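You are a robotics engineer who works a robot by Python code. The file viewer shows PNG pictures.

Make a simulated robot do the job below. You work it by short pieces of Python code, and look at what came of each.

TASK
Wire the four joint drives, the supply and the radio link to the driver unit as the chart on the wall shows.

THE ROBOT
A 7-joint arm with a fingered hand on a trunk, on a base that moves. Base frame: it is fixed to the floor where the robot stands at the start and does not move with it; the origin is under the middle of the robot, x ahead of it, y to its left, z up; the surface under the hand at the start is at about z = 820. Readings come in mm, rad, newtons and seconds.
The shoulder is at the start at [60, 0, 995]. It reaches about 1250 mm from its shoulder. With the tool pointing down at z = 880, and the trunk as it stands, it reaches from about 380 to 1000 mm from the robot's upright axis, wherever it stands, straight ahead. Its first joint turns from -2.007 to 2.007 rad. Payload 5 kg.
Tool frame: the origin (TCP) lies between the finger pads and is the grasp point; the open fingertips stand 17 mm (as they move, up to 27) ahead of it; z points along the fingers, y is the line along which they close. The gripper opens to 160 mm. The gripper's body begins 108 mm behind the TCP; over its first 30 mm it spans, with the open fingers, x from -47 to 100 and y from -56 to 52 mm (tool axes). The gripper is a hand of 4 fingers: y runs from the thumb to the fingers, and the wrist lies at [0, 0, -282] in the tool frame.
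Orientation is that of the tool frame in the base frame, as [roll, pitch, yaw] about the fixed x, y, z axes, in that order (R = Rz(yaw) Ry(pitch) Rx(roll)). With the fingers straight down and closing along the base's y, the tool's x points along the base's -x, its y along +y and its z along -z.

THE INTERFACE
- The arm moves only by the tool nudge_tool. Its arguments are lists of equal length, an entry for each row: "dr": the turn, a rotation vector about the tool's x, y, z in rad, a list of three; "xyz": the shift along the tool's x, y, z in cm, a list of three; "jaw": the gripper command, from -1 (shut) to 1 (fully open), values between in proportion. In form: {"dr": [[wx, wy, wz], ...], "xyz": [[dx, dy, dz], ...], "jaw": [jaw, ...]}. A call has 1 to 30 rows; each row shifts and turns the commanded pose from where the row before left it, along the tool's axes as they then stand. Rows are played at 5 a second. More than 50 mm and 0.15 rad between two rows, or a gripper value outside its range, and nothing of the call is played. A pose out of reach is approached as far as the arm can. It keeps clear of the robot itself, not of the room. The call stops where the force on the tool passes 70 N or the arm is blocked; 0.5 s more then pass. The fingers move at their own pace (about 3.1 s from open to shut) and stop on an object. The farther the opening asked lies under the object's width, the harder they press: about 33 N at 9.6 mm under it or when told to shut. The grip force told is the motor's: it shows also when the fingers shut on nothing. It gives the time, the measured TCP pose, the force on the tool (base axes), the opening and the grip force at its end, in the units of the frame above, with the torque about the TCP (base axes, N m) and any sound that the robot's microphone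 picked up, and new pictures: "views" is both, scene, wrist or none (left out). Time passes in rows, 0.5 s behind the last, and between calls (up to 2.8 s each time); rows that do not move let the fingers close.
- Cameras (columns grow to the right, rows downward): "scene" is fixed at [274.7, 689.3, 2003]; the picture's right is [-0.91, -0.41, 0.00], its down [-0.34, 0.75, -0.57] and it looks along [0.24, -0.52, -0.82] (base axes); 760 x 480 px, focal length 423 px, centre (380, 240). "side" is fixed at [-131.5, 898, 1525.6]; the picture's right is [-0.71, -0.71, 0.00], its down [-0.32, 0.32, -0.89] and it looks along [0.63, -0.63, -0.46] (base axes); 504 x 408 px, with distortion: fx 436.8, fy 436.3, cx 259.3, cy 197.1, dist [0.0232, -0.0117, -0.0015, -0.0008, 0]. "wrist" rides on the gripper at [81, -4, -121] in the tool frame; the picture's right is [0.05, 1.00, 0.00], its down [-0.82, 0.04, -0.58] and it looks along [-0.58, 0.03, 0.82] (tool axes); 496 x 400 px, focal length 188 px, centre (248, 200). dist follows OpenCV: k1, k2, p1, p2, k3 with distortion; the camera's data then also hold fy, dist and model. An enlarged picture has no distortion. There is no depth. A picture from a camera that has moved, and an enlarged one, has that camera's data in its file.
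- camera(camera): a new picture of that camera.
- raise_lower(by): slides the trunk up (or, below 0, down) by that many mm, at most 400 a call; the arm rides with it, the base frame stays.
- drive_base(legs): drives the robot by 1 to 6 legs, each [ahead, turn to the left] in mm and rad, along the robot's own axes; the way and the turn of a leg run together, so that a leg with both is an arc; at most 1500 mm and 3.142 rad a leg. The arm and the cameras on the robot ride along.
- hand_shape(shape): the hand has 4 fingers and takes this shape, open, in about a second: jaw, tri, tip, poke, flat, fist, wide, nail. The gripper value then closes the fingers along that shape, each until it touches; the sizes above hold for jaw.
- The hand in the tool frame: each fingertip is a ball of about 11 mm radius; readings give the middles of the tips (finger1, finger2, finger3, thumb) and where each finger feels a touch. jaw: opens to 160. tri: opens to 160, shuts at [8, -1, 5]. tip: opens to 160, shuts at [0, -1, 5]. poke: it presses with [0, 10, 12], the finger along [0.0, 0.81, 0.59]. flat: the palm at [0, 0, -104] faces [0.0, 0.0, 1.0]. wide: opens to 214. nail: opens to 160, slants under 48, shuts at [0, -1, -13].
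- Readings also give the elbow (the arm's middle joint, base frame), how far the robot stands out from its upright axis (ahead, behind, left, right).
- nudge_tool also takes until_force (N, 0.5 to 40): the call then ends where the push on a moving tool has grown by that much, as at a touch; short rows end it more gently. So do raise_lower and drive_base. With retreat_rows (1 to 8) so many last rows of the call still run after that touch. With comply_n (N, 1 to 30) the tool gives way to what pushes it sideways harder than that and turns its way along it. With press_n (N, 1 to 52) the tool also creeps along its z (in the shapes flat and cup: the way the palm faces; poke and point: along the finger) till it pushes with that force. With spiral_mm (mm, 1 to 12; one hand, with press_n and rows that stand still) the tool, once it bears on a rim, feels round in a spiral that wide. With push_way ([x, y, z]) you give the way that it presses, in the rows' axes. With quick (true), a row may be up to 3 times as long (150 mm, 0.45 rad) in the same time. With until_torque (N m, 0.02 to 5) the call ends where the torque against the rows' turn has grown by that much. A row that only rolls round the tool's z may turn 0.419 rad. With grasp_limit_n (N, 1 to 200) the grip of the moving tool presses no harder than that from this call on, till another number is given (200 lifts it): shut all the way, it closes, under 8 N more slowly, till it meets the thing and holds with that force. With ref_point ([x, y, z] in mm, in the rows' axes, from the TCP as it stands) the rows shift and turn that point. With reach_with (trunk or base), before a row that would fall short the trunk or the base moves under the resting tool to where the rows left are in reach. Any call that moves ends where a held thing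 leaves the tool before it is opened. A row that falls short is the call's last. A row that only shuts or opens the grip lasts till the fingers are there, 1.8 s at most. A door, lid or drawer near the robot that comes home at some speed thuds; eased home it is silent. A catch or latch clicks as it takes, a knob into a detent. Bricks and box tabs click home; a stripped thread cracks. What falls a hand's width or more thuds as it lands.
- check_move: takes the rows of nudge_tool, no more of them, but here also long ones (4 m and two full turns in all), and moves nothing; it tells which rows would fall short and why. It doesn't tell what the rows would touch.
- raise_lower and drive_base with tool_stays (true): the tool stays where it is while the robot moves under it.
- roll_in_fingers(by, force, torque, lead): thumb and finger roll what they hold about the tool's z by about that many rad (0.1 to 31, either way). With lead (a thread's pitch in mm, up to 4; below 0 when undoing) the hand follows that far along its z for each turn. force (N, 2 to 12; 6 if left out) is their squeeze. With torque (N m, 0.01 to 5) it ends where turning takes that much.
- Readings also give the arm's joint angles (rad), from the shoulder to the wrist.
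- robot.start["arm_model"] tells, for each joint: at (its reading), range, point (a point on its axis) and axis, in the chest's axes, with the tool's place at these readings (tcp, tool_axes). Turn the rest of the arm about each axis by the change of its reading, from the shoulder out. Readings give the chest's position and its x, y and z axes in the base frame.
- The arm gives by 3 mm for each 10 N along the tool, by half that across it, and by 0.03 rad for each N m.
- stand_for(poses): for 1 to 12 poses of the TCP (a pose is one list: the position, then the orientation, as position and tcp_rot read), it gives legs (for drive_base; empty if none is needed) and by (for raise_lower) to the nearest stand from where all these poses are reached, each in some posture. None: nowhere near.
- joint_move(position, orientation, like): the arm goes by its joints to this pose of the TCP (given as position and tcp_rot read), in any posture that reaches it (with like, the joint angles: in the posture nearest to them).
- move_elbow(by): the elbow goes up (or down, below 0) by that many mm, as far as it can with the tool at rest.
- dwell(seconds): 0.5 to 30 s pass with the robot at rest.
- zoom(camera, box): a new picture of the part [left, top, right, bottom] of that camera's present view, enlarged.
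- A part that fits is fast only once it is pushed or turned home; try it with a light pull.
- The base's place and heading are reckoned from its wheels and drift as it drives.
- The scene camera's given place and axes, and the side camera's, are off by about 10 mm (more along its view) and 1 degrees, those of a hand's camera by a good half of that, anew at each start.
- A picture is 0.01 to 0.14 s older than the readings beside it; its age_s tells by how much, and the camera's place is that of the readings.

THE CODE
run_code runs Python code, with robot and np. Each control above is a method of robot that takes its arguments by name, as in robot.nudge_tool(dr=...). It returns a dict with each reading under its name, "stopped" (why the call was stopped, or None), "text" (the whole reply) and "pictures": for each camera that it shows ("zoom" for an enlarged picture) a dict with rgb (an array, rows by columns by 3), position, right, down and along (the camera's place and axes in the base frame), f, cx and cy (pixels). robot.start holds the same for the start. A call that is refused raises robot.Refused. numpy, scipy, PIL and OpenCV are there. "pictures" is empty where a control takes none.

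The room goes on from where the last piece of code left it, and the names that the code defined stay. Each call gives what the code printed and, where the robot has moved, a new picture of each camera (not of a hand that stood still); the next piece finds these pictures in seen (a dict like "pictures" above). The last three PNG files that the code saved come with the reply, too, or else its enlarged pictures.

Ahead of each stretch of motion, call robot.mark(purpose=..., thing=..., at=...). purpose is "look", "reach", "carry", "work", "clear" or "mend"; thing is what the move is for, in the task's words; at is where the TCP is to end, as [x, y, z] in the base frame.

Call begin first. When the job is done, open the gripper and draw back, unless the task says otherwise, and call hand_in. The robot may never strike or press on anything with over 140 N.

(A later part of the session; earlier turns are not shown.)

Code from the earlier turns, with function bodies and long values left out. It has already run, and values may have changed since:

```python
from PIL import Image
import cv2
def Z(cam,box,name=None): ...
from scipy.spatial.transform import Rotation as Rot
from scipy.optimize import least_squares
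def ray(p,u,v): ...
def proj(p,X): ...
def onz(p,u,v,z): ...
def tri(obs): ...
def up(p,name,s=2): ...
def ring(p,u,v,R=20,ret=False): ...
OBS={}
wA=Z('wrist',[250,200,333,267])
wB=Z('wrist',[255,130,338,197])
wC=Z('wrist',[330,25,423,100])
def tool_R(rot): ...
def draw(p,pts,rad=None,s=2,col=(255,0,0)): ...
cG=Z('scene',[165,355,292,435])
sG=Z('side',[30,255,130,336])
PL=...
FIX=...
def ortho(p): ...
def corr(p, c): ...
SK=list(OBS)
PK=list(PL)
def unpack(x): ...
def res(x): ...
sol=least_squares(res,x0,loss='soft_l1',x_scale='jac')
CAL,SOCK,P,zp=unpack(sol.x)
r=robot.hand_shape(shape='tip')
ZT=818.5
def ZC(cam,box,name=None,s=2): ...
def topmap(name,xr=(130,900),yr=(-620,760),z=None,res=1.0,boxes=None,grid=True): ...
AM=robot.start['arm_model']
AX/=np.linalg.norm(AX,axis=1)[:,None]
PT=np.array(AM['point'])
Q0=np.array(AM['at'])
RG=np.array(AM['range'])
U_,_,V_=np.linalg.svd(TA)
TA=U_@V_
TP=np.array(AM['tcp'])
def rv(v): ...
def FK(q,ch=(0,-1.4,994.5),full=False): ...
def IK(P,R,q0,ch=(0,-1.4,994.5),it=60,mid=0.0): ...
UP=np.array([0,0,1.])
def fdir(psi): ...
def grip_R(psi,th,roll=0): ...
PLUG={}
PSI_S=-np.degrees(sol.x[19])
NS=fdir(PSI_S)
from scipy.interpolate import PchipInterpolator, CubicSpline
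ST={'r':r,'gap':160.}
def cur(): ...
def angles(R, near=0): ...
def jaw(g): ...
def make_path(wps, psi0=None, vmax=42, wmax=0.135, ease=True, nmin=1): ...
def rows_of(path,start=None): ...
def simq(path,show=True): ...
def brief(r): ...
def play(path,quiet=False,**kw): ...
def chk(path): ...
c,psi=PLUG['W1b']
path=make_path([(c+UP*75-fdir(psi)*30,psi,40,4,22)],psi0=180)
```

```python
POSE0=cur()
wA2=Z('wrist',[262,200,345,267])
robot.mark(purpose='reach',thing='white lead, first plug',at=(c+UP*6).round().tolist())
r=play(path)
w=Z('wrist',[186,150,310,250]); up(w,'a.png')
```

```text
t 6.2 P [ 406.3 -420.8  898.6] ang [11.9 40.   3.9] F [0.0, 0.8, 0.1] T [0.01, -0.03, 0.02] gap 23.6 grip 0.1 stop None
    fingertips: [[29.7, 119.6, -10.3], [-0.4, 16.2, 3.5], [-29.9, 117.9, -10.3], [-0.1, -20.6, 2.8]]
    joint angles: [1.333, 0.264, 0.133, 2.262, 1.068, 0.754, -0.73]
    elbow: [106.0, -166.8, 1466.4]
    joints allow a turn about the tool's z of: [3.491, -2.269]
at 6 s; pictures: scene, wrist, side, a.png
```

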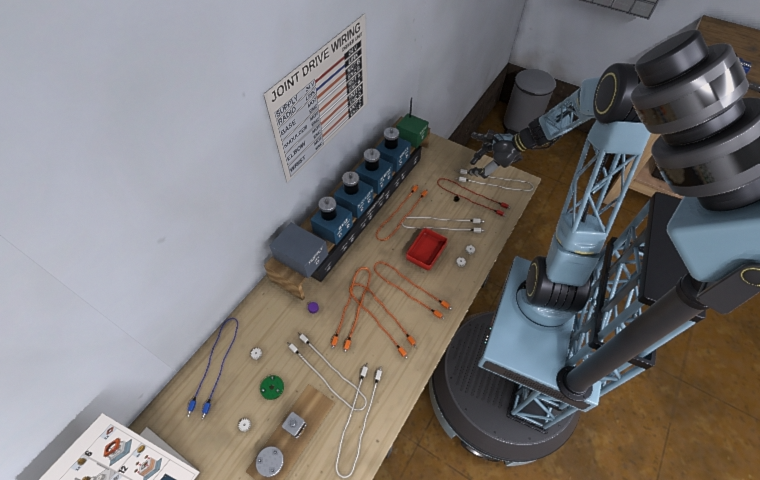

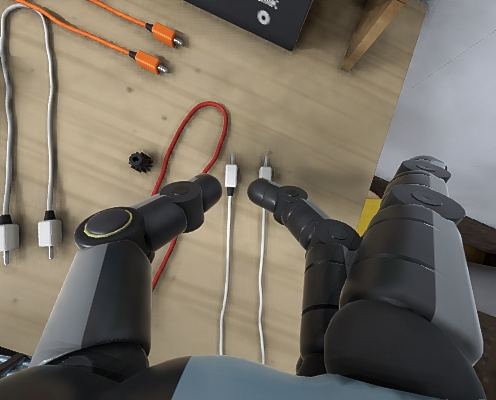

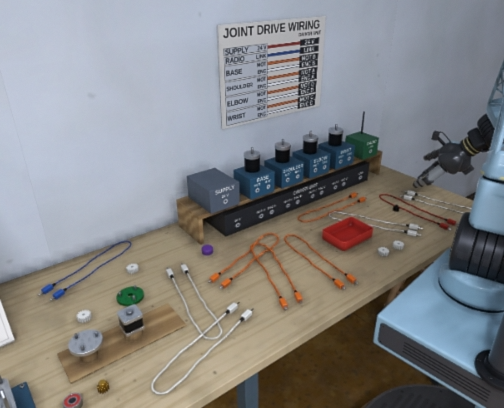

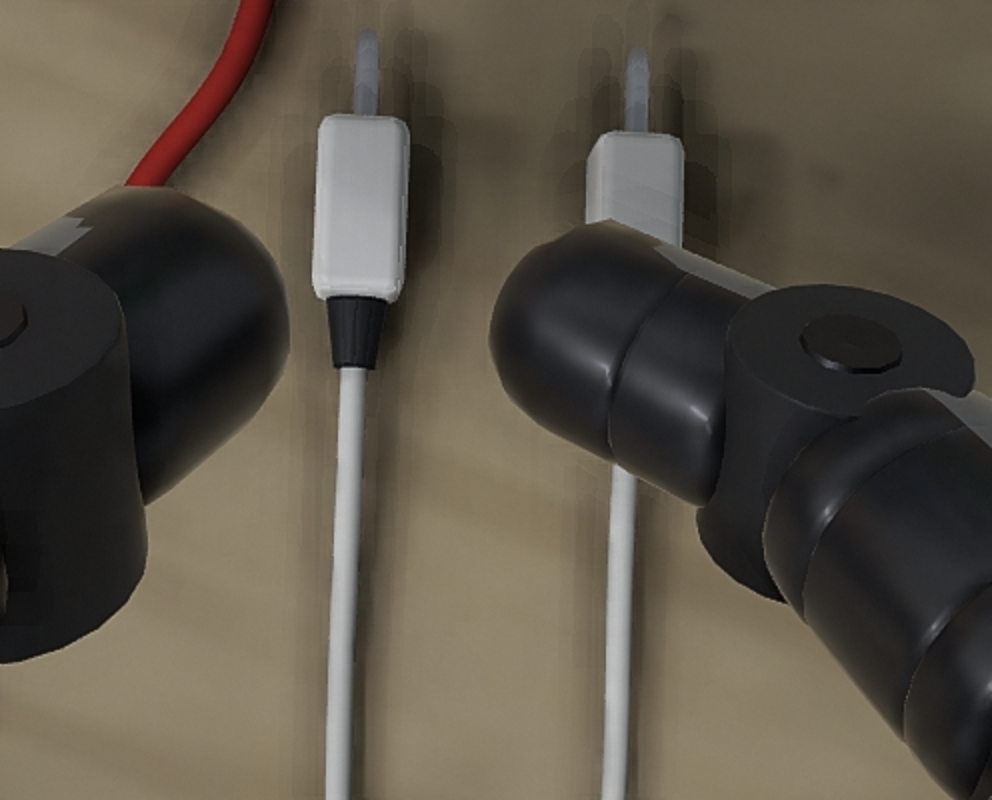

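```python
POSE1=cur()
r2=robot.camera(camera='wrist'); print(r2['text'])
a=ZC('side',[405,115,504,195],'a.png'); b=ZC('scene',[440,115,567,195],'b.png')
w1=Z('wrist',[60,130,380,388]); up(w1,'c.png')
```

```text
taken
at 6 s; pictures: a.png, b.png, c.png
```

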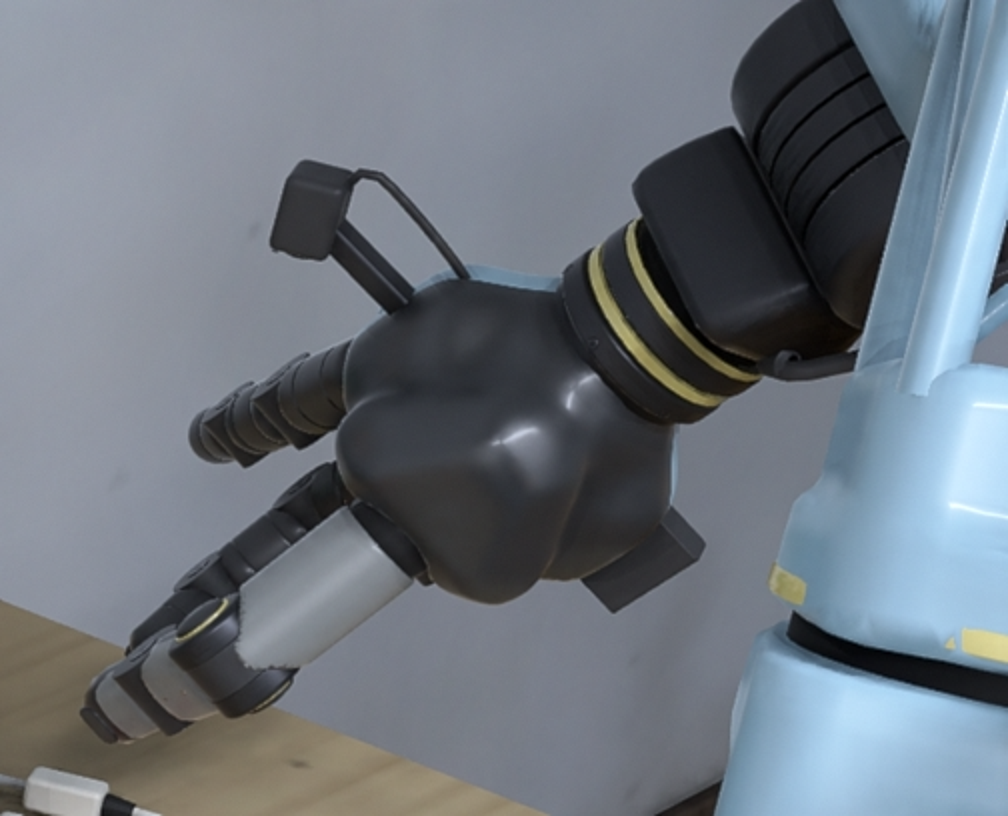

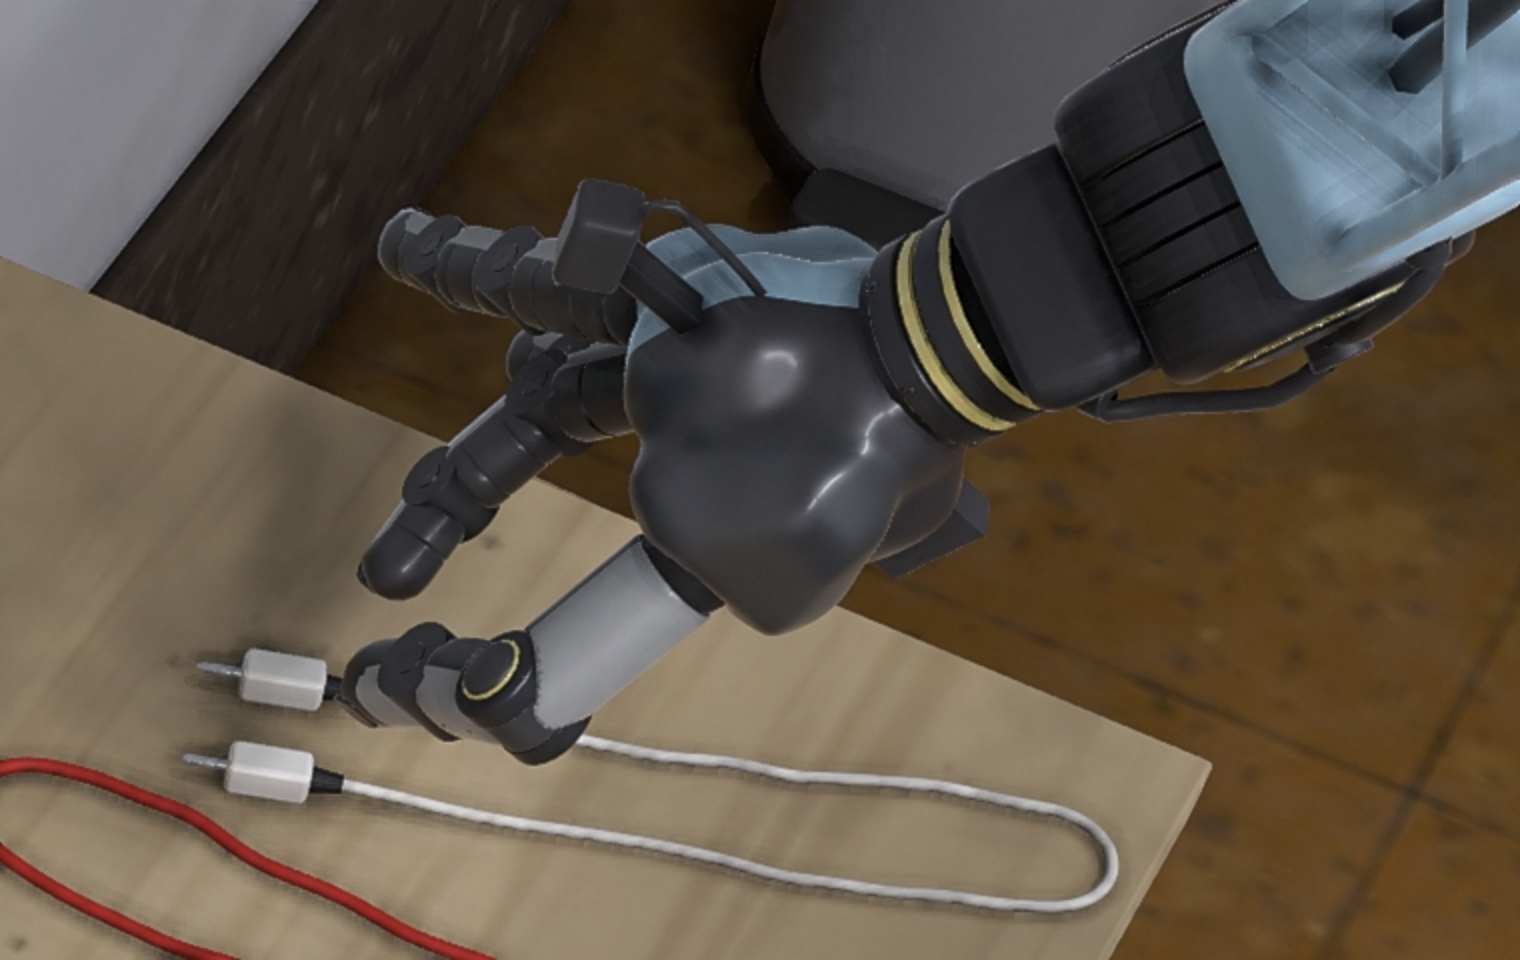

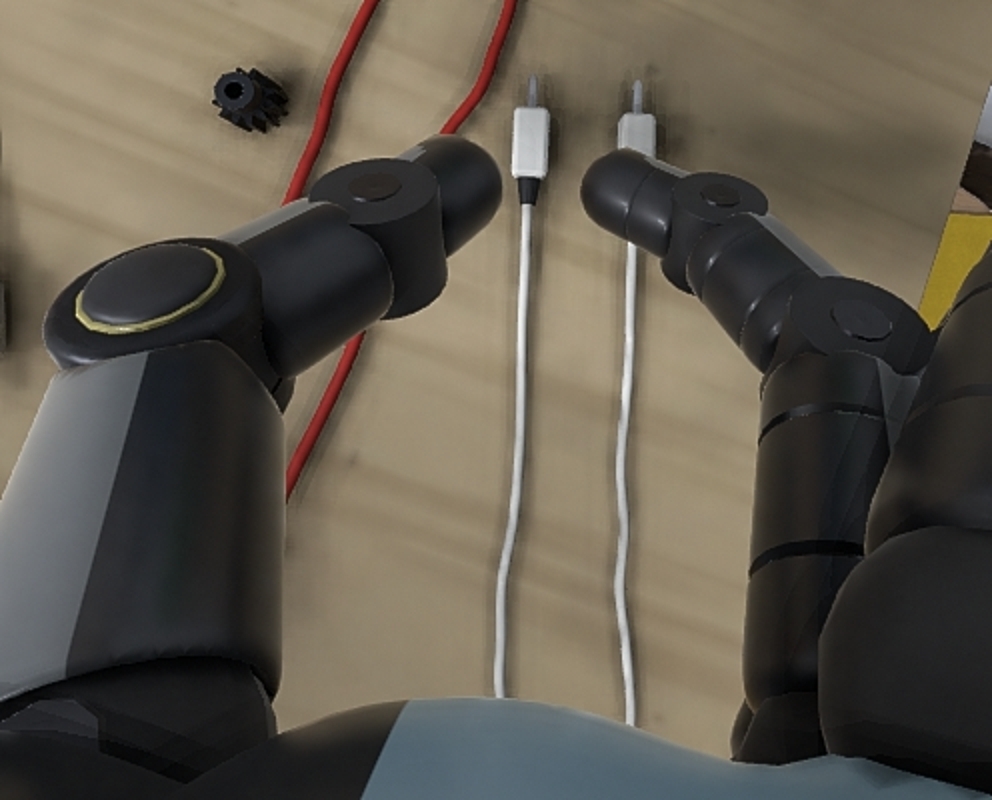

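```python
w1A=Z('wrist',[120,15,203,82]); up(w1A,'a.png')
w1B=Z('wrist',[0,205,83,272]); up(w1B,'b.png')
w1C=Z('wrist',[225,0,308,67]); up(w1C,'c.png')
w1D=w
for nm,p_,pose in (('0',wA,POSE0),('1',w1A,POSE1)):
    Pp,Rp=pose; print(nm,(Rp.T@(p_['position']-Pp)).round(2),(Rp.T@ortho(p_)).round(4))
```

```text
0 [  79.54   -4.26 -119.85] [[ 0.0507 -0.815  -0.5773]
 [ 0.9987  0.0425  0.0277]
 [ 0.0019 -0.5779  0.8161]]
1 [  82.33   -5.29 -120.75] [[ 0.0534 -0.8135 -0.5791]
 [ 0.9986  0.0444  0.0297]
 [ 0.0015 -0.5798  0.8147]]
at 6 s; pictures: a.png, b.png, c.png
```

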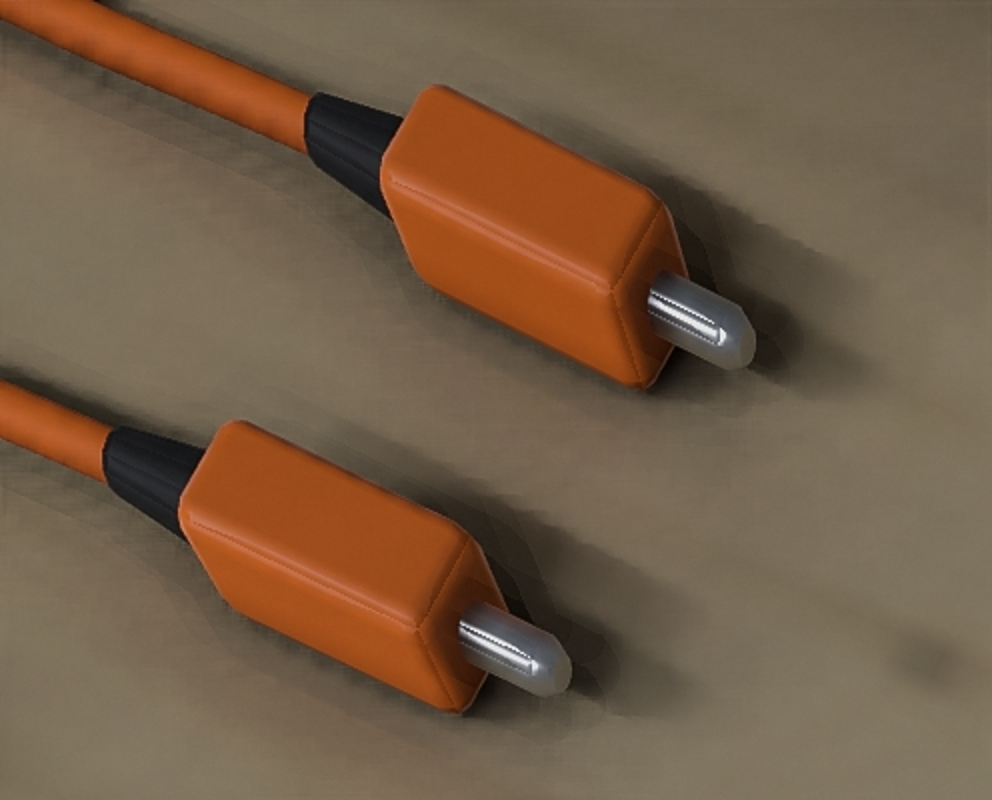

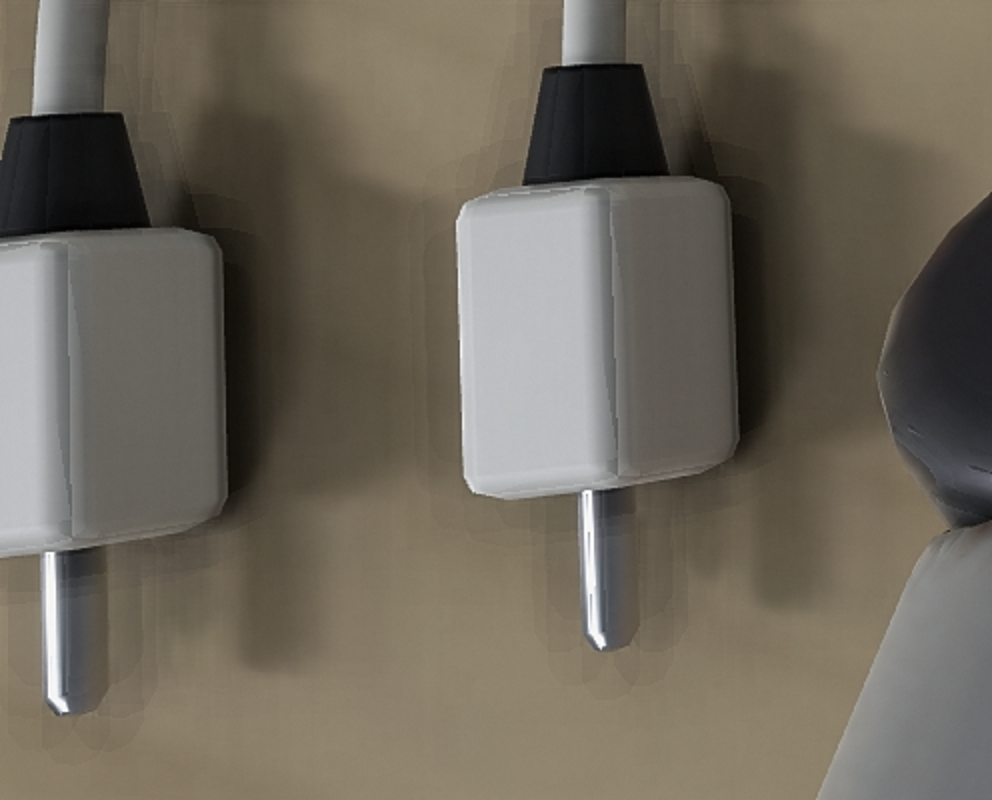

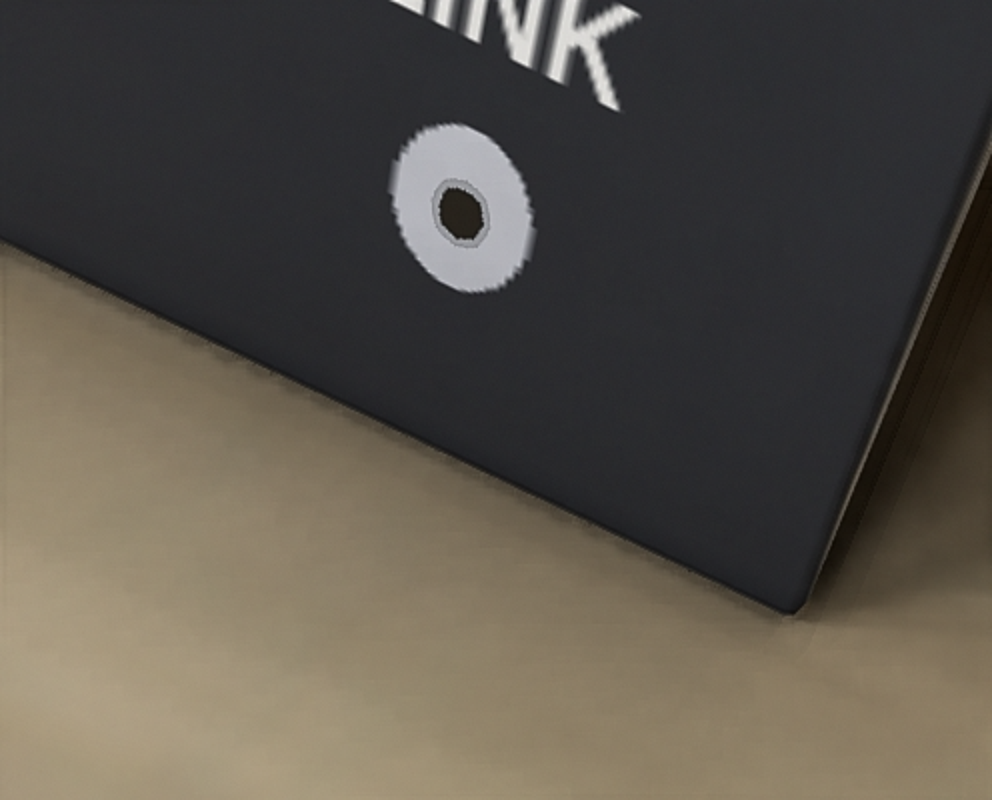

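```python
for k in OBS: OBS[k]=[(('w0' if o[0]=='wrist' else o[0]),)+o[1:] for o in OBS[k]]
for k in PL: PL[k]=tuple([(('w0' if o[0]=='wrist' else o[0]),)+o[1:] for o in L] for L in PL[k])
OBS['dLK'].append(('w1',w1C,461/2,211/2))
PL['W1b'][0].append(('w1',w1D,368,30)); PL['W1b'][1].append(('w1',w1D,353,367)); PL['W1a'][0].append(('w1',w1D,637,47))
PL['O1a'][0].append(('w1',w1A,750,348)); PL['O1a'][1].append(('w1',w1A,317,131)); PL['O1b'][0].append(('w1',w1A,565,673)); PL['O1b'][1].append(('w1',w1A,115,461))
PL['W2a'][0].append(('w1',w1B,610,650)); PL['W2a'][1].append(('w1',w1B,593,66)); PL['W2b'][0].append(('w1',w1B,76,714)); PL['W2b'][1].append(('w1',w1B,67,115))
WV=['w0','w1']
def unpack(x):
    C={'scene':x[0:6],'side':x[6:12],'wrist':x[12:18]}
    x0,ang,zl,zu,zp,dx=x[18:24]; s=x[24:44]
    t=np.array([np.sin(ang),np.cos(ang),0]); n=np.array([np.cos(ang),-np.sin(ang),0])
    S={k:np.array([x0,0,zl if k[0]=='d' else zu])+t*s[i]+(0 if k[0]=='d' else dx)*n for i,k in enumerate(SK)}
    P=x[44:124].reshape(-1,4)
    for i,k in enumerate(WV): C[k]=C['wrist']+x[124+6*i:130+6*i]
    return C,S,P,zp
def res(x):
    C,S,P,zp=unpack(x); r=[]
    for k in SK:
        for cam,p,u,v in OBS[k]: r+=list((proj(corr(p,C[cam]),S[k])-[u,v])/(0.3 if cam[0]=='s' else .6))
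    for i,k in enumerate(PK):
        for j in (0,1):
            for cam,p,u,v in PL[k][j]: r+=list((proj(corr(p,C[cam]),[P[i,2*j],P[i,2*j+1],zp])-[u/2,v/2])/(1.0 if cam!='w1' else 2))
    for cam,p,u,v,X in FIX: r+=list((proj(corr(p,C[cam]),X)-[u,v])/5)
    for cam,sp,sr in (('scene',10,.017),('side',10,.017),('wrist',5,.01)):
        r+=list(C[cam][:3]/sp)+list(C[cam][3:]/sr)
    r+=list((x[124:].reshape(-1,6)/[.7,.7,.7,.0015,.0015,.0015]).ravel())
    return np.array(r)
sol=least_squares(res,np.r_[sol.x[:124],np.zeros(12)],loss='soft_l1',x_scale='jac')
CAL,SOCK,P,zp=unpack(sol.x)
print('rms',np.sqrt(np.mean(sol.fun**2)),CAL,sol.x[18:24])
cov=np.linalg.inv(sol.jac.T@sol.jac); print('sd',np.sqrt(np.diag(cov))[:25])
for i,k in enumerate(PK):
    d=P[i,:2]-P[i,2:]; print(k,P[i].round(1),'len',np.linalg.norm(d).round(1),'yaw',np.degrees(np.arctan2(d[1],d[0])).round(1))
print({k:v.round(1).tolist() for k,v in SOCK.items()}, sol.x[24:44].round(1))
def totool(p,pose):
    Pp,Rp=pose; q=dict(p); q['position']=Rp.T@(p['position']-Pp)
    for a in ('right','down','along'): q[a]=Rp.T@p[a]
    return q
wt=totool(corr(w1,CAL['wrist']),POSE1); print(wt['position'])
def onx(p,u,v,x):
    d=ray(p,u,v); return p['position']+d*(x-p['position'][0])/d[0]
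for nm,u,v,x in (('fDIP',717,196,13),('fPIP',862,320,14),('tDIP',375,186,15),('tMCP',150,285,18),('fpad',581,195,0),('tpad',502,180,0),('fnail',625,149,0),('tnail',445,134,0)):
    print(nm,onx(wt,u/2,v/2,x).round(1))
im=draw(corr(w1,CAL['wrist']),POSE1[0]+np.array(ST['r']['fingertips'])@POSE1[1].T,11); Image.fromarray(im).save('a.png')
```

```text
rms 0.46260393933080024 {'scene': array([ 0.7005,  8.4913, -0.638 , -0.0045,  0.0028, -0.003 ]), 'side': array([ 4.3191, -0.2642, -4.5038, -0.0087,  0.0087,  0.0043]), 'wrist': array([9.1796, 1.0409, 1.4771, 0.0008, 0.0067, 0.003 ]), 'w0': array([9.2396, 0.8663, 1.5396, 0.0011, 0.0068, 0.0019]), 'w1': array([9.2059, 1.2376, 1.4425, 0.0006, 0.0067, 0.0042])} [675.762    0.1367 844.8285 938.8122 826.7003   0.0257]
sd [4.9164 3.3369 5.3497 0.0016 0.0027 0.0034 5.7691 2.2643 5.7748 0.001  0.0037 0.002  0.9047 0.8317 1.2532 0.0018 0.0024 0.004  2.1563 0.0043 1.5222 1.3177
 1.5835 0.176  2.8993]
W1a [ 468.2 -444.3  419.6 -454.8] len 49.8 yaw 12.1
W1b [ 459.9 -405.2  411.4 -415.6] len 49.7 yaw 12.1
Ra [ 236.2 -351.1  280.8 -357.9] len 45.2 yaw 171.4
Rb [ 241.4 -311.6  286.1 -318.5] len 45.3 yaw 171.2
W2a [ 303.  -256.4  349.7 -239.5] len 49.7 yaw -160.1
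W2b [ 289.2 -218.8  335.9 -201.9] len 49.7 yaw -160.1
O1a [ 573.4 -316.2  581.  -271.2] len 45.6 yaw -99.5
O1b [ 534.6 -308.8  541.6 -263.6] len 45.7 yaw -98.7
O2a [298.4 105.1 342.6  94.4] len 45.5 yaw 166.5
O2b [308.  143.9 352.4 133.2] len 45.6 yaw 166.5
O3a [351.7 260.3 390.7 236. ] len 46.0 yaw 148.0
O3b [362.5 301.1 402.4 278.3] len 46.0 yaw 150.2
O4a [567.3 363.6 574.8 318.4] len 45.8 yaw 99.4
O4b [529.7 358.4 536.3 312.7] len 46.2 yaw 98.2
W3a [680.4 363.3 633.5 379.6] len 49.6 yaw -19.2
W3b [693.3 401.4 646.1 417.5] len 49.9 yaw -18.8
W4a [458.5 359.2 452.7 407.9] len 49.1 yaw -83.3
W4b [419.3 351.6 411.7 400.6] len 49.6 yaw -81.2
Ba [822.3 682.7 835.9 634.1] len 50.5 yaw 105.7
Bb [783.7 671.4 797.4 623.1] len 50.3 yaw 105.9
{'SUP': [701.0, 183.7, 938.8], 'BM': [685.5, 70.7, 938.8], 'BE': [679.8, 29.0, 938.8], 'd24': [695.6, 144.1, 844.8], 'dMA': [683.4, 55.7, 844.8], 'dEA': [677.7, 14.2, 844.8], 'SM': [669.1, -48.3, 938.8], 'SE': [663.4, -90.1, 938.8], 'EM': [652.8, -167.4, 938.8], 'EE': [647.0, -209.1, 938.8], 'WM': [636.4, -286.4, 938.8], 'WE': [630.7, -328.1, 938.8], 'dMB': [668.4, -53.4, 844.8], 'dEB': [662.7, -94.9, 844.8], 'dMC': [653.4, -162.5, 844.8], 'dEC': [647.7, -204.0, 844.8], 'dMD': [638.4, -271.6, 844.8], 'dED': [632.7, -313.1, 844.8], 'RAD': [615.1, -441.2, 938.8], 'dLK': [620.5, -401.5, 844.8]} [ 185.4   71.4   29.2  145.4   56.3   14.4  -48.8  -90.9 -168.9 -211.  -289.1 -331.2  -53.9  -95.8 -164.  -205.9 -274.2 -316.1 -445.3 -405.3]
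[  81.1135    3.9712 -120.1363]
fDIP [ 13.   37.6 -14.1]
fPIP [ 14.   54.3 -51.6]
tDIP [ 15.  -34.4 -19. ]
tMCP [ 18.  -57.9 -53.6]
fpad [0.  8.7 3.9]
tpad [  0.  -11.9   9.4]
fnail [ 0.  21.5 29.2]
tnail [  0.  -31.1  33.3]
at 6 s; pictures: a.png
```

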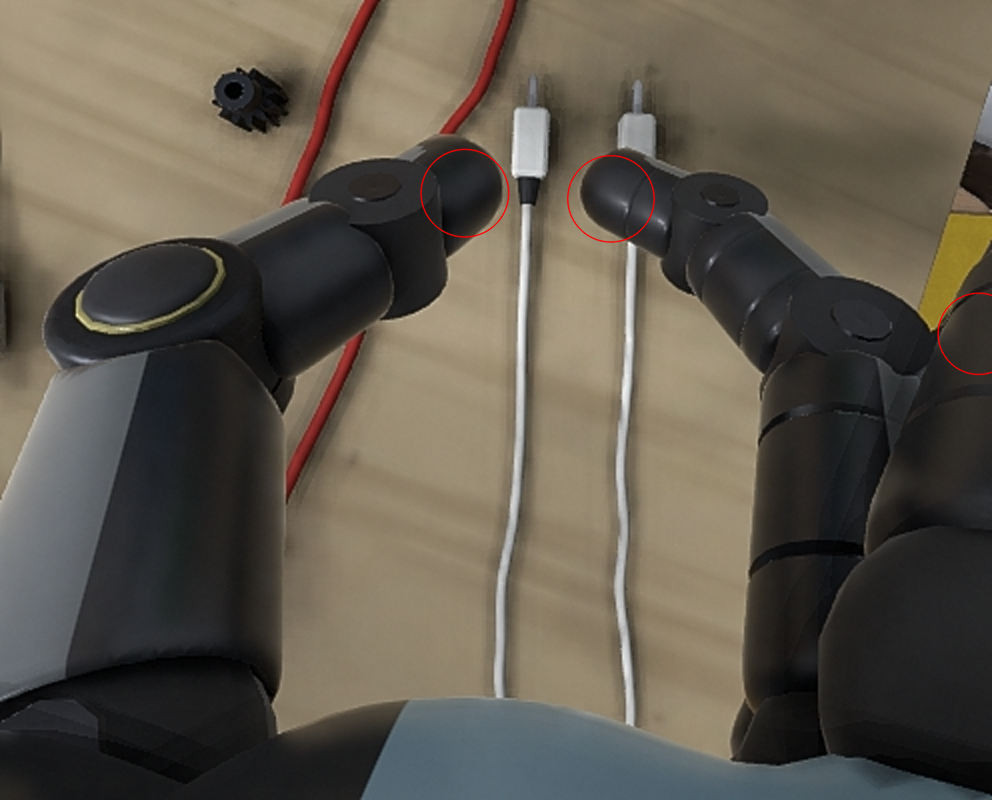

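```python
ZT=820.0
a=ZC('side',[405,150,465,199]); b=ZC('scene',[462,125,542,185])
T1=POSE1[0]+np.array(ST['r']['fingertips'])@POSE1[1].T
Image.fromarray(draw(a,T1,11)).save('a.png'); Image.fromarray(draw(b,T1,11)).save('b.png')
w1E=corr(Z('wrist',[390,135,473,202]),CAL['wrist']); w1F=corr(Z('wrist',[190,155,273,222]),CAL['wrist'])
Image.fromarray(np.hstack([draw(w1F,T1,11),draw(w1E,T1,11)])).save('c.png')
print(a['f'],b['f'])
```

```text
3637.4 3382.8
at 6 s; pictures: a.png, b.png, c.png
```

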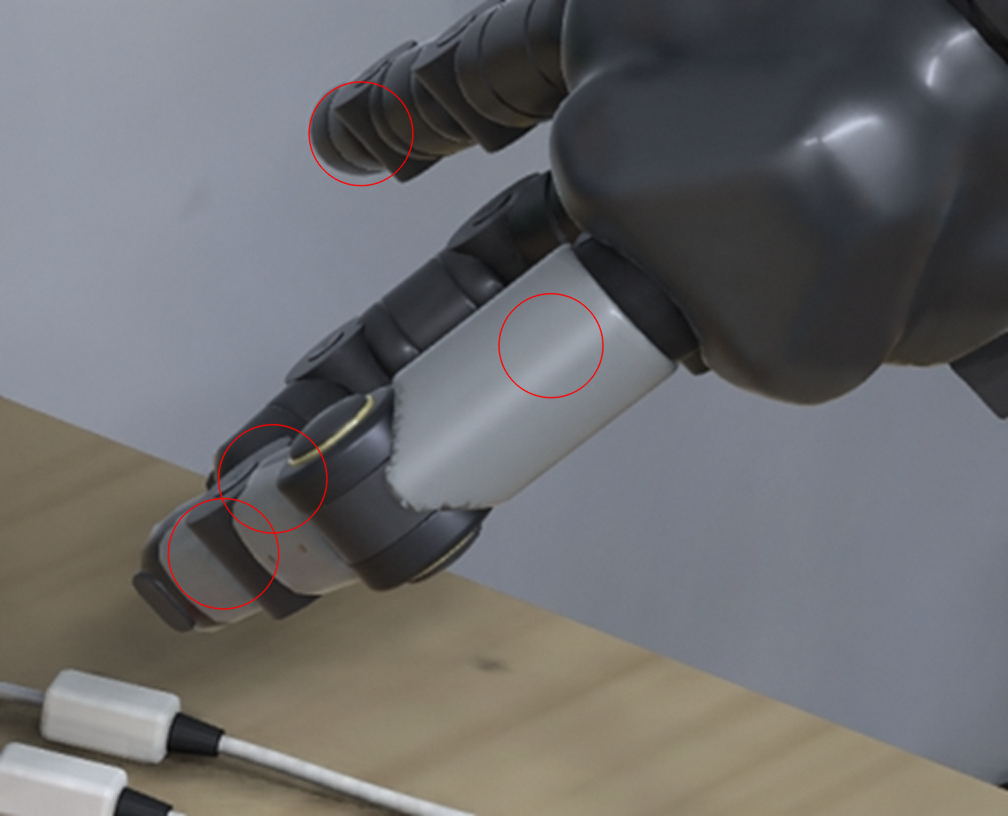

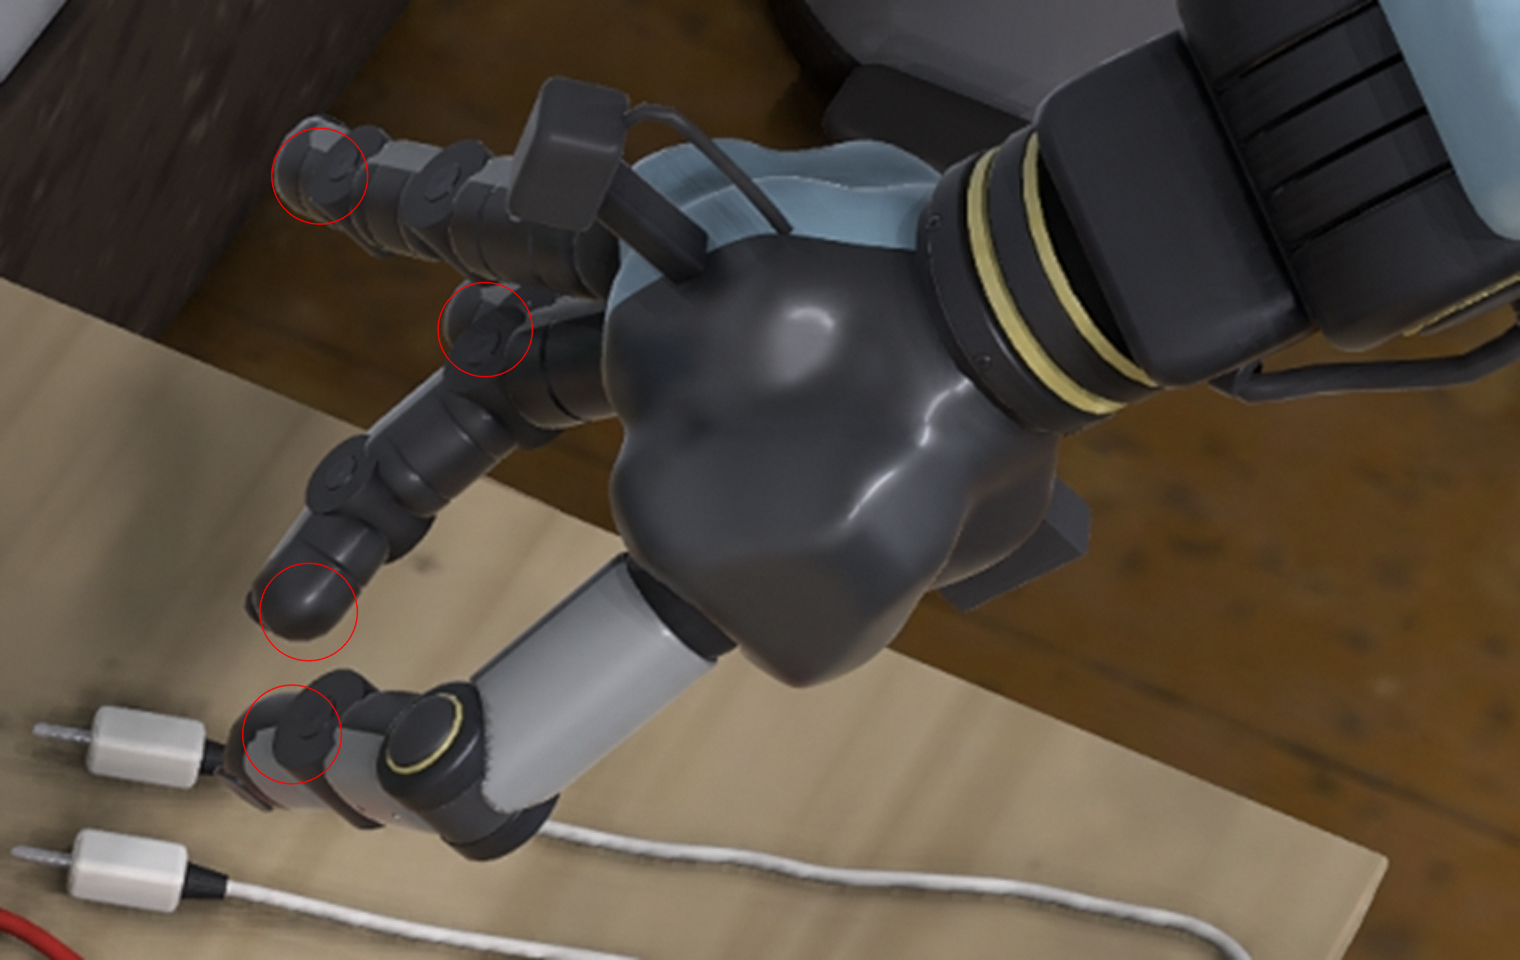

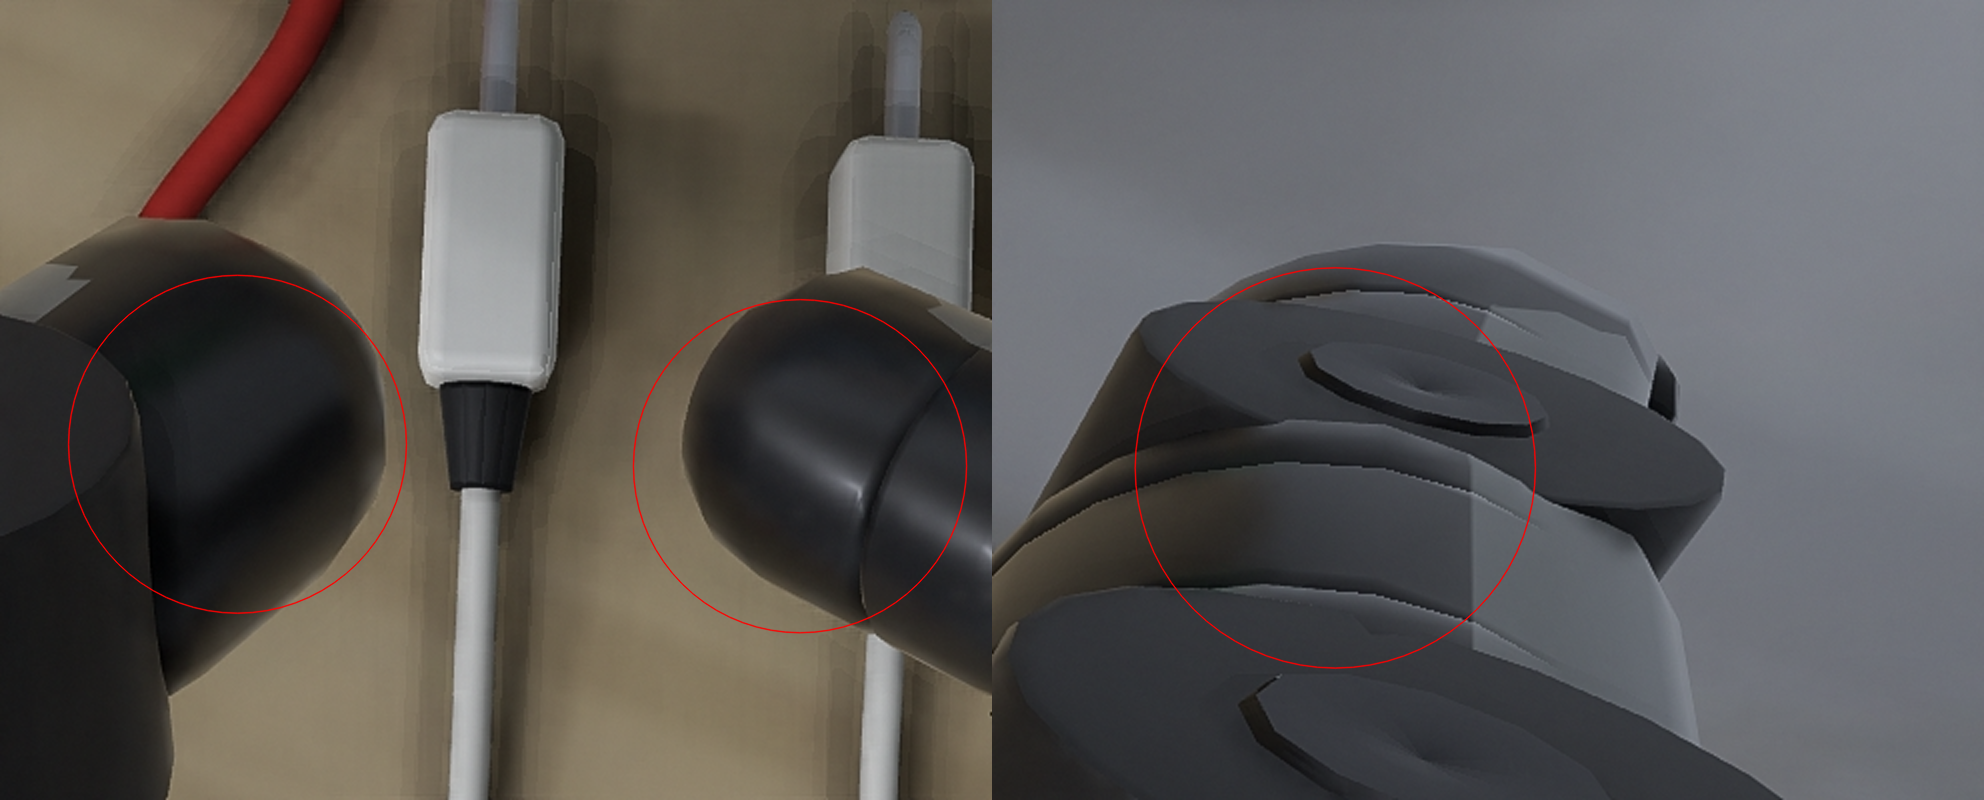

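```python
from scipy.spatial import ConvexHull
DIM={'W':dict(L=26.,W=13.4,H=13.4,r=1.8,rp=1.75,lp=14.,lb=9.7,b0=4.3,b1=2.8),
     'O':dict(L=26.,W=13.4,H=13.4,r=1.8,rp=2.75,lp=10.,lb=9.7,b0=4.5,b1=3.0),
     'R':dict(L=26.,W=13.4,H=13.4,r=1.8,rp=2.75,lp=9.6,lb=9.7,b0=4.5,b1=3.0),
     'B':dict(L=26.,W=13.4,H=13.4,r=1.8,rp=1.75,lp=14.5,lb=9.7,b0=4.3,b1=2.8)}
g_=np.random.default_rng(0).normal(size=(160,3)); SPH=np.vstack([g_/np.linalg.norm(g_,axis=1)[:,None],np.eye(3),-np.eye(3)])
an=np.linspace(0,2*np.pi,40,endpoint=False); CIR=np.stack([0*an,np.cos(an),np.sin(an)],1)
SG=np.array([[a,b,c] for a in(-1,1) for b in(-1,1) for c in(-1,1)])
def parts(D):
    h=np.array([D['L'],D['W'],D['H']])/2-D['r']
    body=(SG[:,None]*h+SPH[None]*D['r']).reshape(-1,3)
    pin=np.vstack([CIR*D['rp']+[D['L']/2,0,0],SPH*D['rp']+[D['L']/2+D['lp']-D['rp'],0,0]])
    boot=np.vstack([CIR*D['b0']-[D['L']/2,0,0],CIR*D['b1']-[D['L']/2+D['lb'],0,0]])
    return body,pin,boot
def contour(p,c,R,D,step=4):
    ps=parts(D); uv=[proj(p,c+x@R.T) for x in ps]; H=[ConvexHull(u) for u in uv]; out=[]
    for k in range(3):
        vs=H[k].vertices; acc=0
        for i,j in zip(vs,np.roll(vs,-1)):
            e=uv[k][j]-uv[k][i]; l=np.linalg.norm(e)
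            if l<1e-6: continue
            n=np.array([e[1],-e[0]])/l
            while acc<l:
                t=acc/l; x=uv[k][i]+e*t; acc+=step
                if all((H[m].equations[:,:2]@x+H[m].equations[:,2]).max()>2 for m in range(3) if m!=k): out.append((k,i,j,t,*x,*n))
            acc-=l
    return np.array(out)
def lab(p):
    if 'lab' not in p: p['lab']=cv2.GaussianBlur(cv2.cvtColor(p['rgb'],cv2.COLOR_RGB2LAB).astype(np.float32),(0,0),.9)
    return p['lab']
def samp(I,x): 
    x=(x-.5).astype(np.float32); return cv2.remap(I,x[...,0],x[...,1],cv2.INTER_LINEAR,borderMode=cv2.BORDER_REPLICATE)
def colprob(p,kind):
    key='cp'+kind
    if key not in p:
        L=lab(p); l,a,b=L[...,0],L[...,1]-128,L[...,2]-128; sg=lambda x:1/(1+np.exp(-x))
        if kind=='W': m=sg((7-b)/1.5)*sg((l-88)/6)*sg((8-np.abs(a))/2)*sg((b+13)/2)
        elif kind=='O': m=sg((a-15)/3)*sg((b-18)/3)
        elif kind=='R': m=sg((a-20)/3)
        else: m=sg((-b-25)/3)
        p[key]=m.astype(np.float32)
    return p[key]
def edges(p,C,S,kind):
    s=np.arange(-S-3,S+3.01,.5); X=C[:,None,4:6]+C[:,None,6:8]*s[None,:,None]
    V=samp(lab(p),X); G=np.linalg.norm((V[:,4:]-V[:,:-4])*[1,2,2],axis=2); G=np.minimum(G,25+G*.3)
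    cp=samp(colprob(p,kind),X); dcp=np.clip(cp[:,:-12]-cp[:,12:],0,1); G=G[:,4:-4]; s=s[6:-6]
    G=G*np.where(C[:,:1]==0,.12+dcp,1)
    Gw=G*np.exp(-.5*(s/(S*.9))**2); i=Gw.argmax(1); k=np.arange(len(C)); ii=np.clip(i,1,len(s)-2)
    a,b,c=G[k,ii-1],G[k,ii],G[k,ii+1]; off=np.clip((a-c)/(2*(a-2*b+c)-1e-6),-1,1)*.5
    h,w=p['rgb'].shape[:2]; ok=(C[:,4]>3)&(C[:,4]<w-3)&(C[:,5]>3)&(C[:,5]<h-3)
    return s[i]+off,np.clip(G[k,i]/15,0,1)*ok
def occluded(p,x,occ,depth):
    # occ: list of (centre,radius) spheres in front of the plug
    m=np.zeros(len(x),bool)
    for c,r in occ:
        z=(c-p['position'])@p['along']
        if z<depth+6: m|=np.linalg.norm(x-proj(p,c),axis=1)<r*p['f']/z
    return m
def fitplug(ps,c,R,kind,prior=(5,5,5,.2,.2,.2),free=(),occ=(),Smm=(2.5,1.5,1,.6,.4,.3),D=None,extra=None,wts=None):
    # prior: sd of shift (base axes) and turn (plug axes) about the first guess
    D=dict(D or DIM[kind]); x=np.r_[np.zeros(6),[D[k] for k in free]]; x00=x.copy()
    def st(x): return c+x[:3],R@rv(x[3:6]),{**D,**dict(zip(free,x[6:]))}
    for S in Smm:
        cc,RR,DD=st(x); obs=[]
        for ip,p in enumerate(ps):
            dep=(cc-p['position'])@p['along']; sc=p['f']/dep
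            C=contour(p,cc,RR,DD,step=max(2,sc*.6)); d,wg=edges(p,C,max(2,S*sc),kind)
            wg=wg*~occluded(p,C[:,4:6],occ,dep)*(1 if wts is None else wts[ip]); obs.append((p,C,C[:,4:6]+C[:,6:8]*d[:,None],wg,sc))
        def f(x):
            cc,RR,DD=st(x); pp=parts(DD); r=[]
            for p,C,E,wg,sc in obs:
                X=np.zeros((len(C),3))
                for k in range(3):
                    m=C[:,0]==k; t=C[m,3:4]; X[m]=pp[k][C[m,1].astype(int)]*(1-t)+pp[k][C[m,2].astype(int)]*t
                e=((proj(p,cc+X@RR.T)-E)*C[:,6:8]).sum(1)/max(.7,S*sc*.3)
                r.append(np.sign(e)*np.sqrt(np.log1p(e*e))*wg)
            r.append(x[:6]/np.array(prior)); r.append((x[6:]-x00[6:])/2)
            if extra: r.append(extra(cc,RR))
            return np.concatenate(r)
        s=least_squares(f,x,x_scale=np.r_[1,1,1,.05,.05,.05,np.ones(len(free))],max_nfev=15); x=s.x
    cc,RR,DD=st(x); FITINFO['obs']=obs; FITINFO['sd']=np.sqrt(np.diag(np.linalg.inv(s.jac.T@s.jac)))
    return cc,RR,DD
FITINFO={}
def overlay(p,c,R,D,s=2,half=34,pts=()):
    im=cv2.resize(p['rgb'],None,fx=s,fy=s,interpolation=cv2.INTER_CUBIC)
    for x in contour(p,c,R,D,step=5): cv2.circle(im,(int(x[4]*s-.5),int(x[5]*s-.5)),1,(0,255,0),-1)
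    for X in pts:
        u,v=proj(p,X)*s; cv2.drawMarker(im,(int(u),int(v)),(255,0,255),cv2.MARKER_CROSS,10,1)
    u,v=(proj(p,c)*s).astype(int); h=int(half*p['f']*s/((c-p['position'])@p['along']))
    return im[max(v-h,0):v+h,max(u-h,0):u+h]
def save(ims,name,H=420):
    Image.fromarray(np.hstack([cv2.resize(i,(int(i.shape[1]*H/i.shape[0]),H),interpolation=cv2.INTER_AREA if i.shape[0]>H else cv2.INTER_CUBIC) for i in ims if i.size])).save(name)
def Rz(psi): return rv(UP*np.radians(psi))
def ypr(R): return Rot.from_matrix(R).as_euler('ZYX',degrees=True)
for i,k in enumerate(PK):
    d=P[i,:2]-P[i,2:]; psi=np.degrees(np.arctan2(d[1],d[0])); PLUG[k]=(np.r_[P[i,2:]+d/np.linalg.norm(d)*22.7,zp],psi)
PSI_S=-np.degrees(sol.x[19]); NS=fdir(PSI_S); TS=np.cross(UP,NS)
ims=[]
for k,ps in (('W1b',[corr(w1F,np.zeros(6)),corr(wB,CAL['w0'])]),('W2a',[corr(w1B,CAL['w1']),corr(wC,CAL['w0'])]),('O1a',[corr(w1A,CAL['w1'])]),('O1b',[corr(w1A,CAL['w1'])]),('Rb',[corr(wC,CAL['w0'])]),('Bb',[corr(cG,CAL['scene']),corr(sG,CAL['side'])])):
    c,psi=PLUG[k]
    cc,RR,DD=fitplug(ps[:1] if k[0]!='B' else ps,c,Rz(psi),k[0],prior=(3,3,.02,.001,.001,.1),free=('L','W','H','rp','lp','lb','b0','b1','r'),Smm=(1.5,1,.7,.5,.3,.3))
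    print(k,cc.round(1),ypr(RR).round(1),{a:round(float(b),2) for a,b in DD.items()}); ims.append(overlay(ps[0],cc,RR,DD))
save(ims[:3],'a.png');save(ims[3:],'b.png')
```

```text
W1b [ 434.1 -411.   826.7] [12. -0.  0.] {'L': 25.75, 'W': 13.04, 'H': 14.68, 'r': 2.75, 'rp': 1.68, 'lp': 13.99, 'lb': 9.66, 'b0': 4.41, 'b1': 2.98}
W2a [ 328.1 -247.5  826.7] [-159.9   -0.    -0. ] {'L': 25.98, 'W': 12.57, 'H': 14.38, 'r': 2.97, 'rp': 1.53, 'lp': 13.75, 'lb': 10.05, 'b0': 4.42, 'b1': 2.94}
O1a [ 577.2 -294.1  826.7] [-100.   -0.    0.] {'L': 26.46, 'W': 13.18, 'H': 12.85, 'r': 3.04, 'rp': 2.79, 'lp': 9.4, 'lb': 9.57, 'b0': 4.36, 'b1': 2.93}
O1b [ 538.  -286.7  826.7] [-99.6  -0.    0. ] {'L': 26.35, 'W': 12.99, 'H': 12.67, 'r': 2.75, 'rp': 2.78, 'lp': 9.5, 'lb': 9.66, 'b0': 4.39, 'b1': 2.94}
Rb [ 263.6 -314.9  826.7] [172.   0.   0.] {'L': 25.74, 'W': 12.81, 'H': 12.58, 'r': 2.65, 'rp': 2.66, 'lp': 8.63, 'lb': 9.91, 'b0': 4.35, 'b1': 2.99}
Bb [791.2 645.7 826.7] [106.6  -0.   -0. ] {'L': 25.43, 'W': 12.54, 'H': 12.75, 'r': 2.21, 'rp': 0.65, 'lp': 13.45, 'lb': 10.33, 'b0': 4.49, 'b1': 2.82}
at 6 s; pictures: a.png, b.png
```

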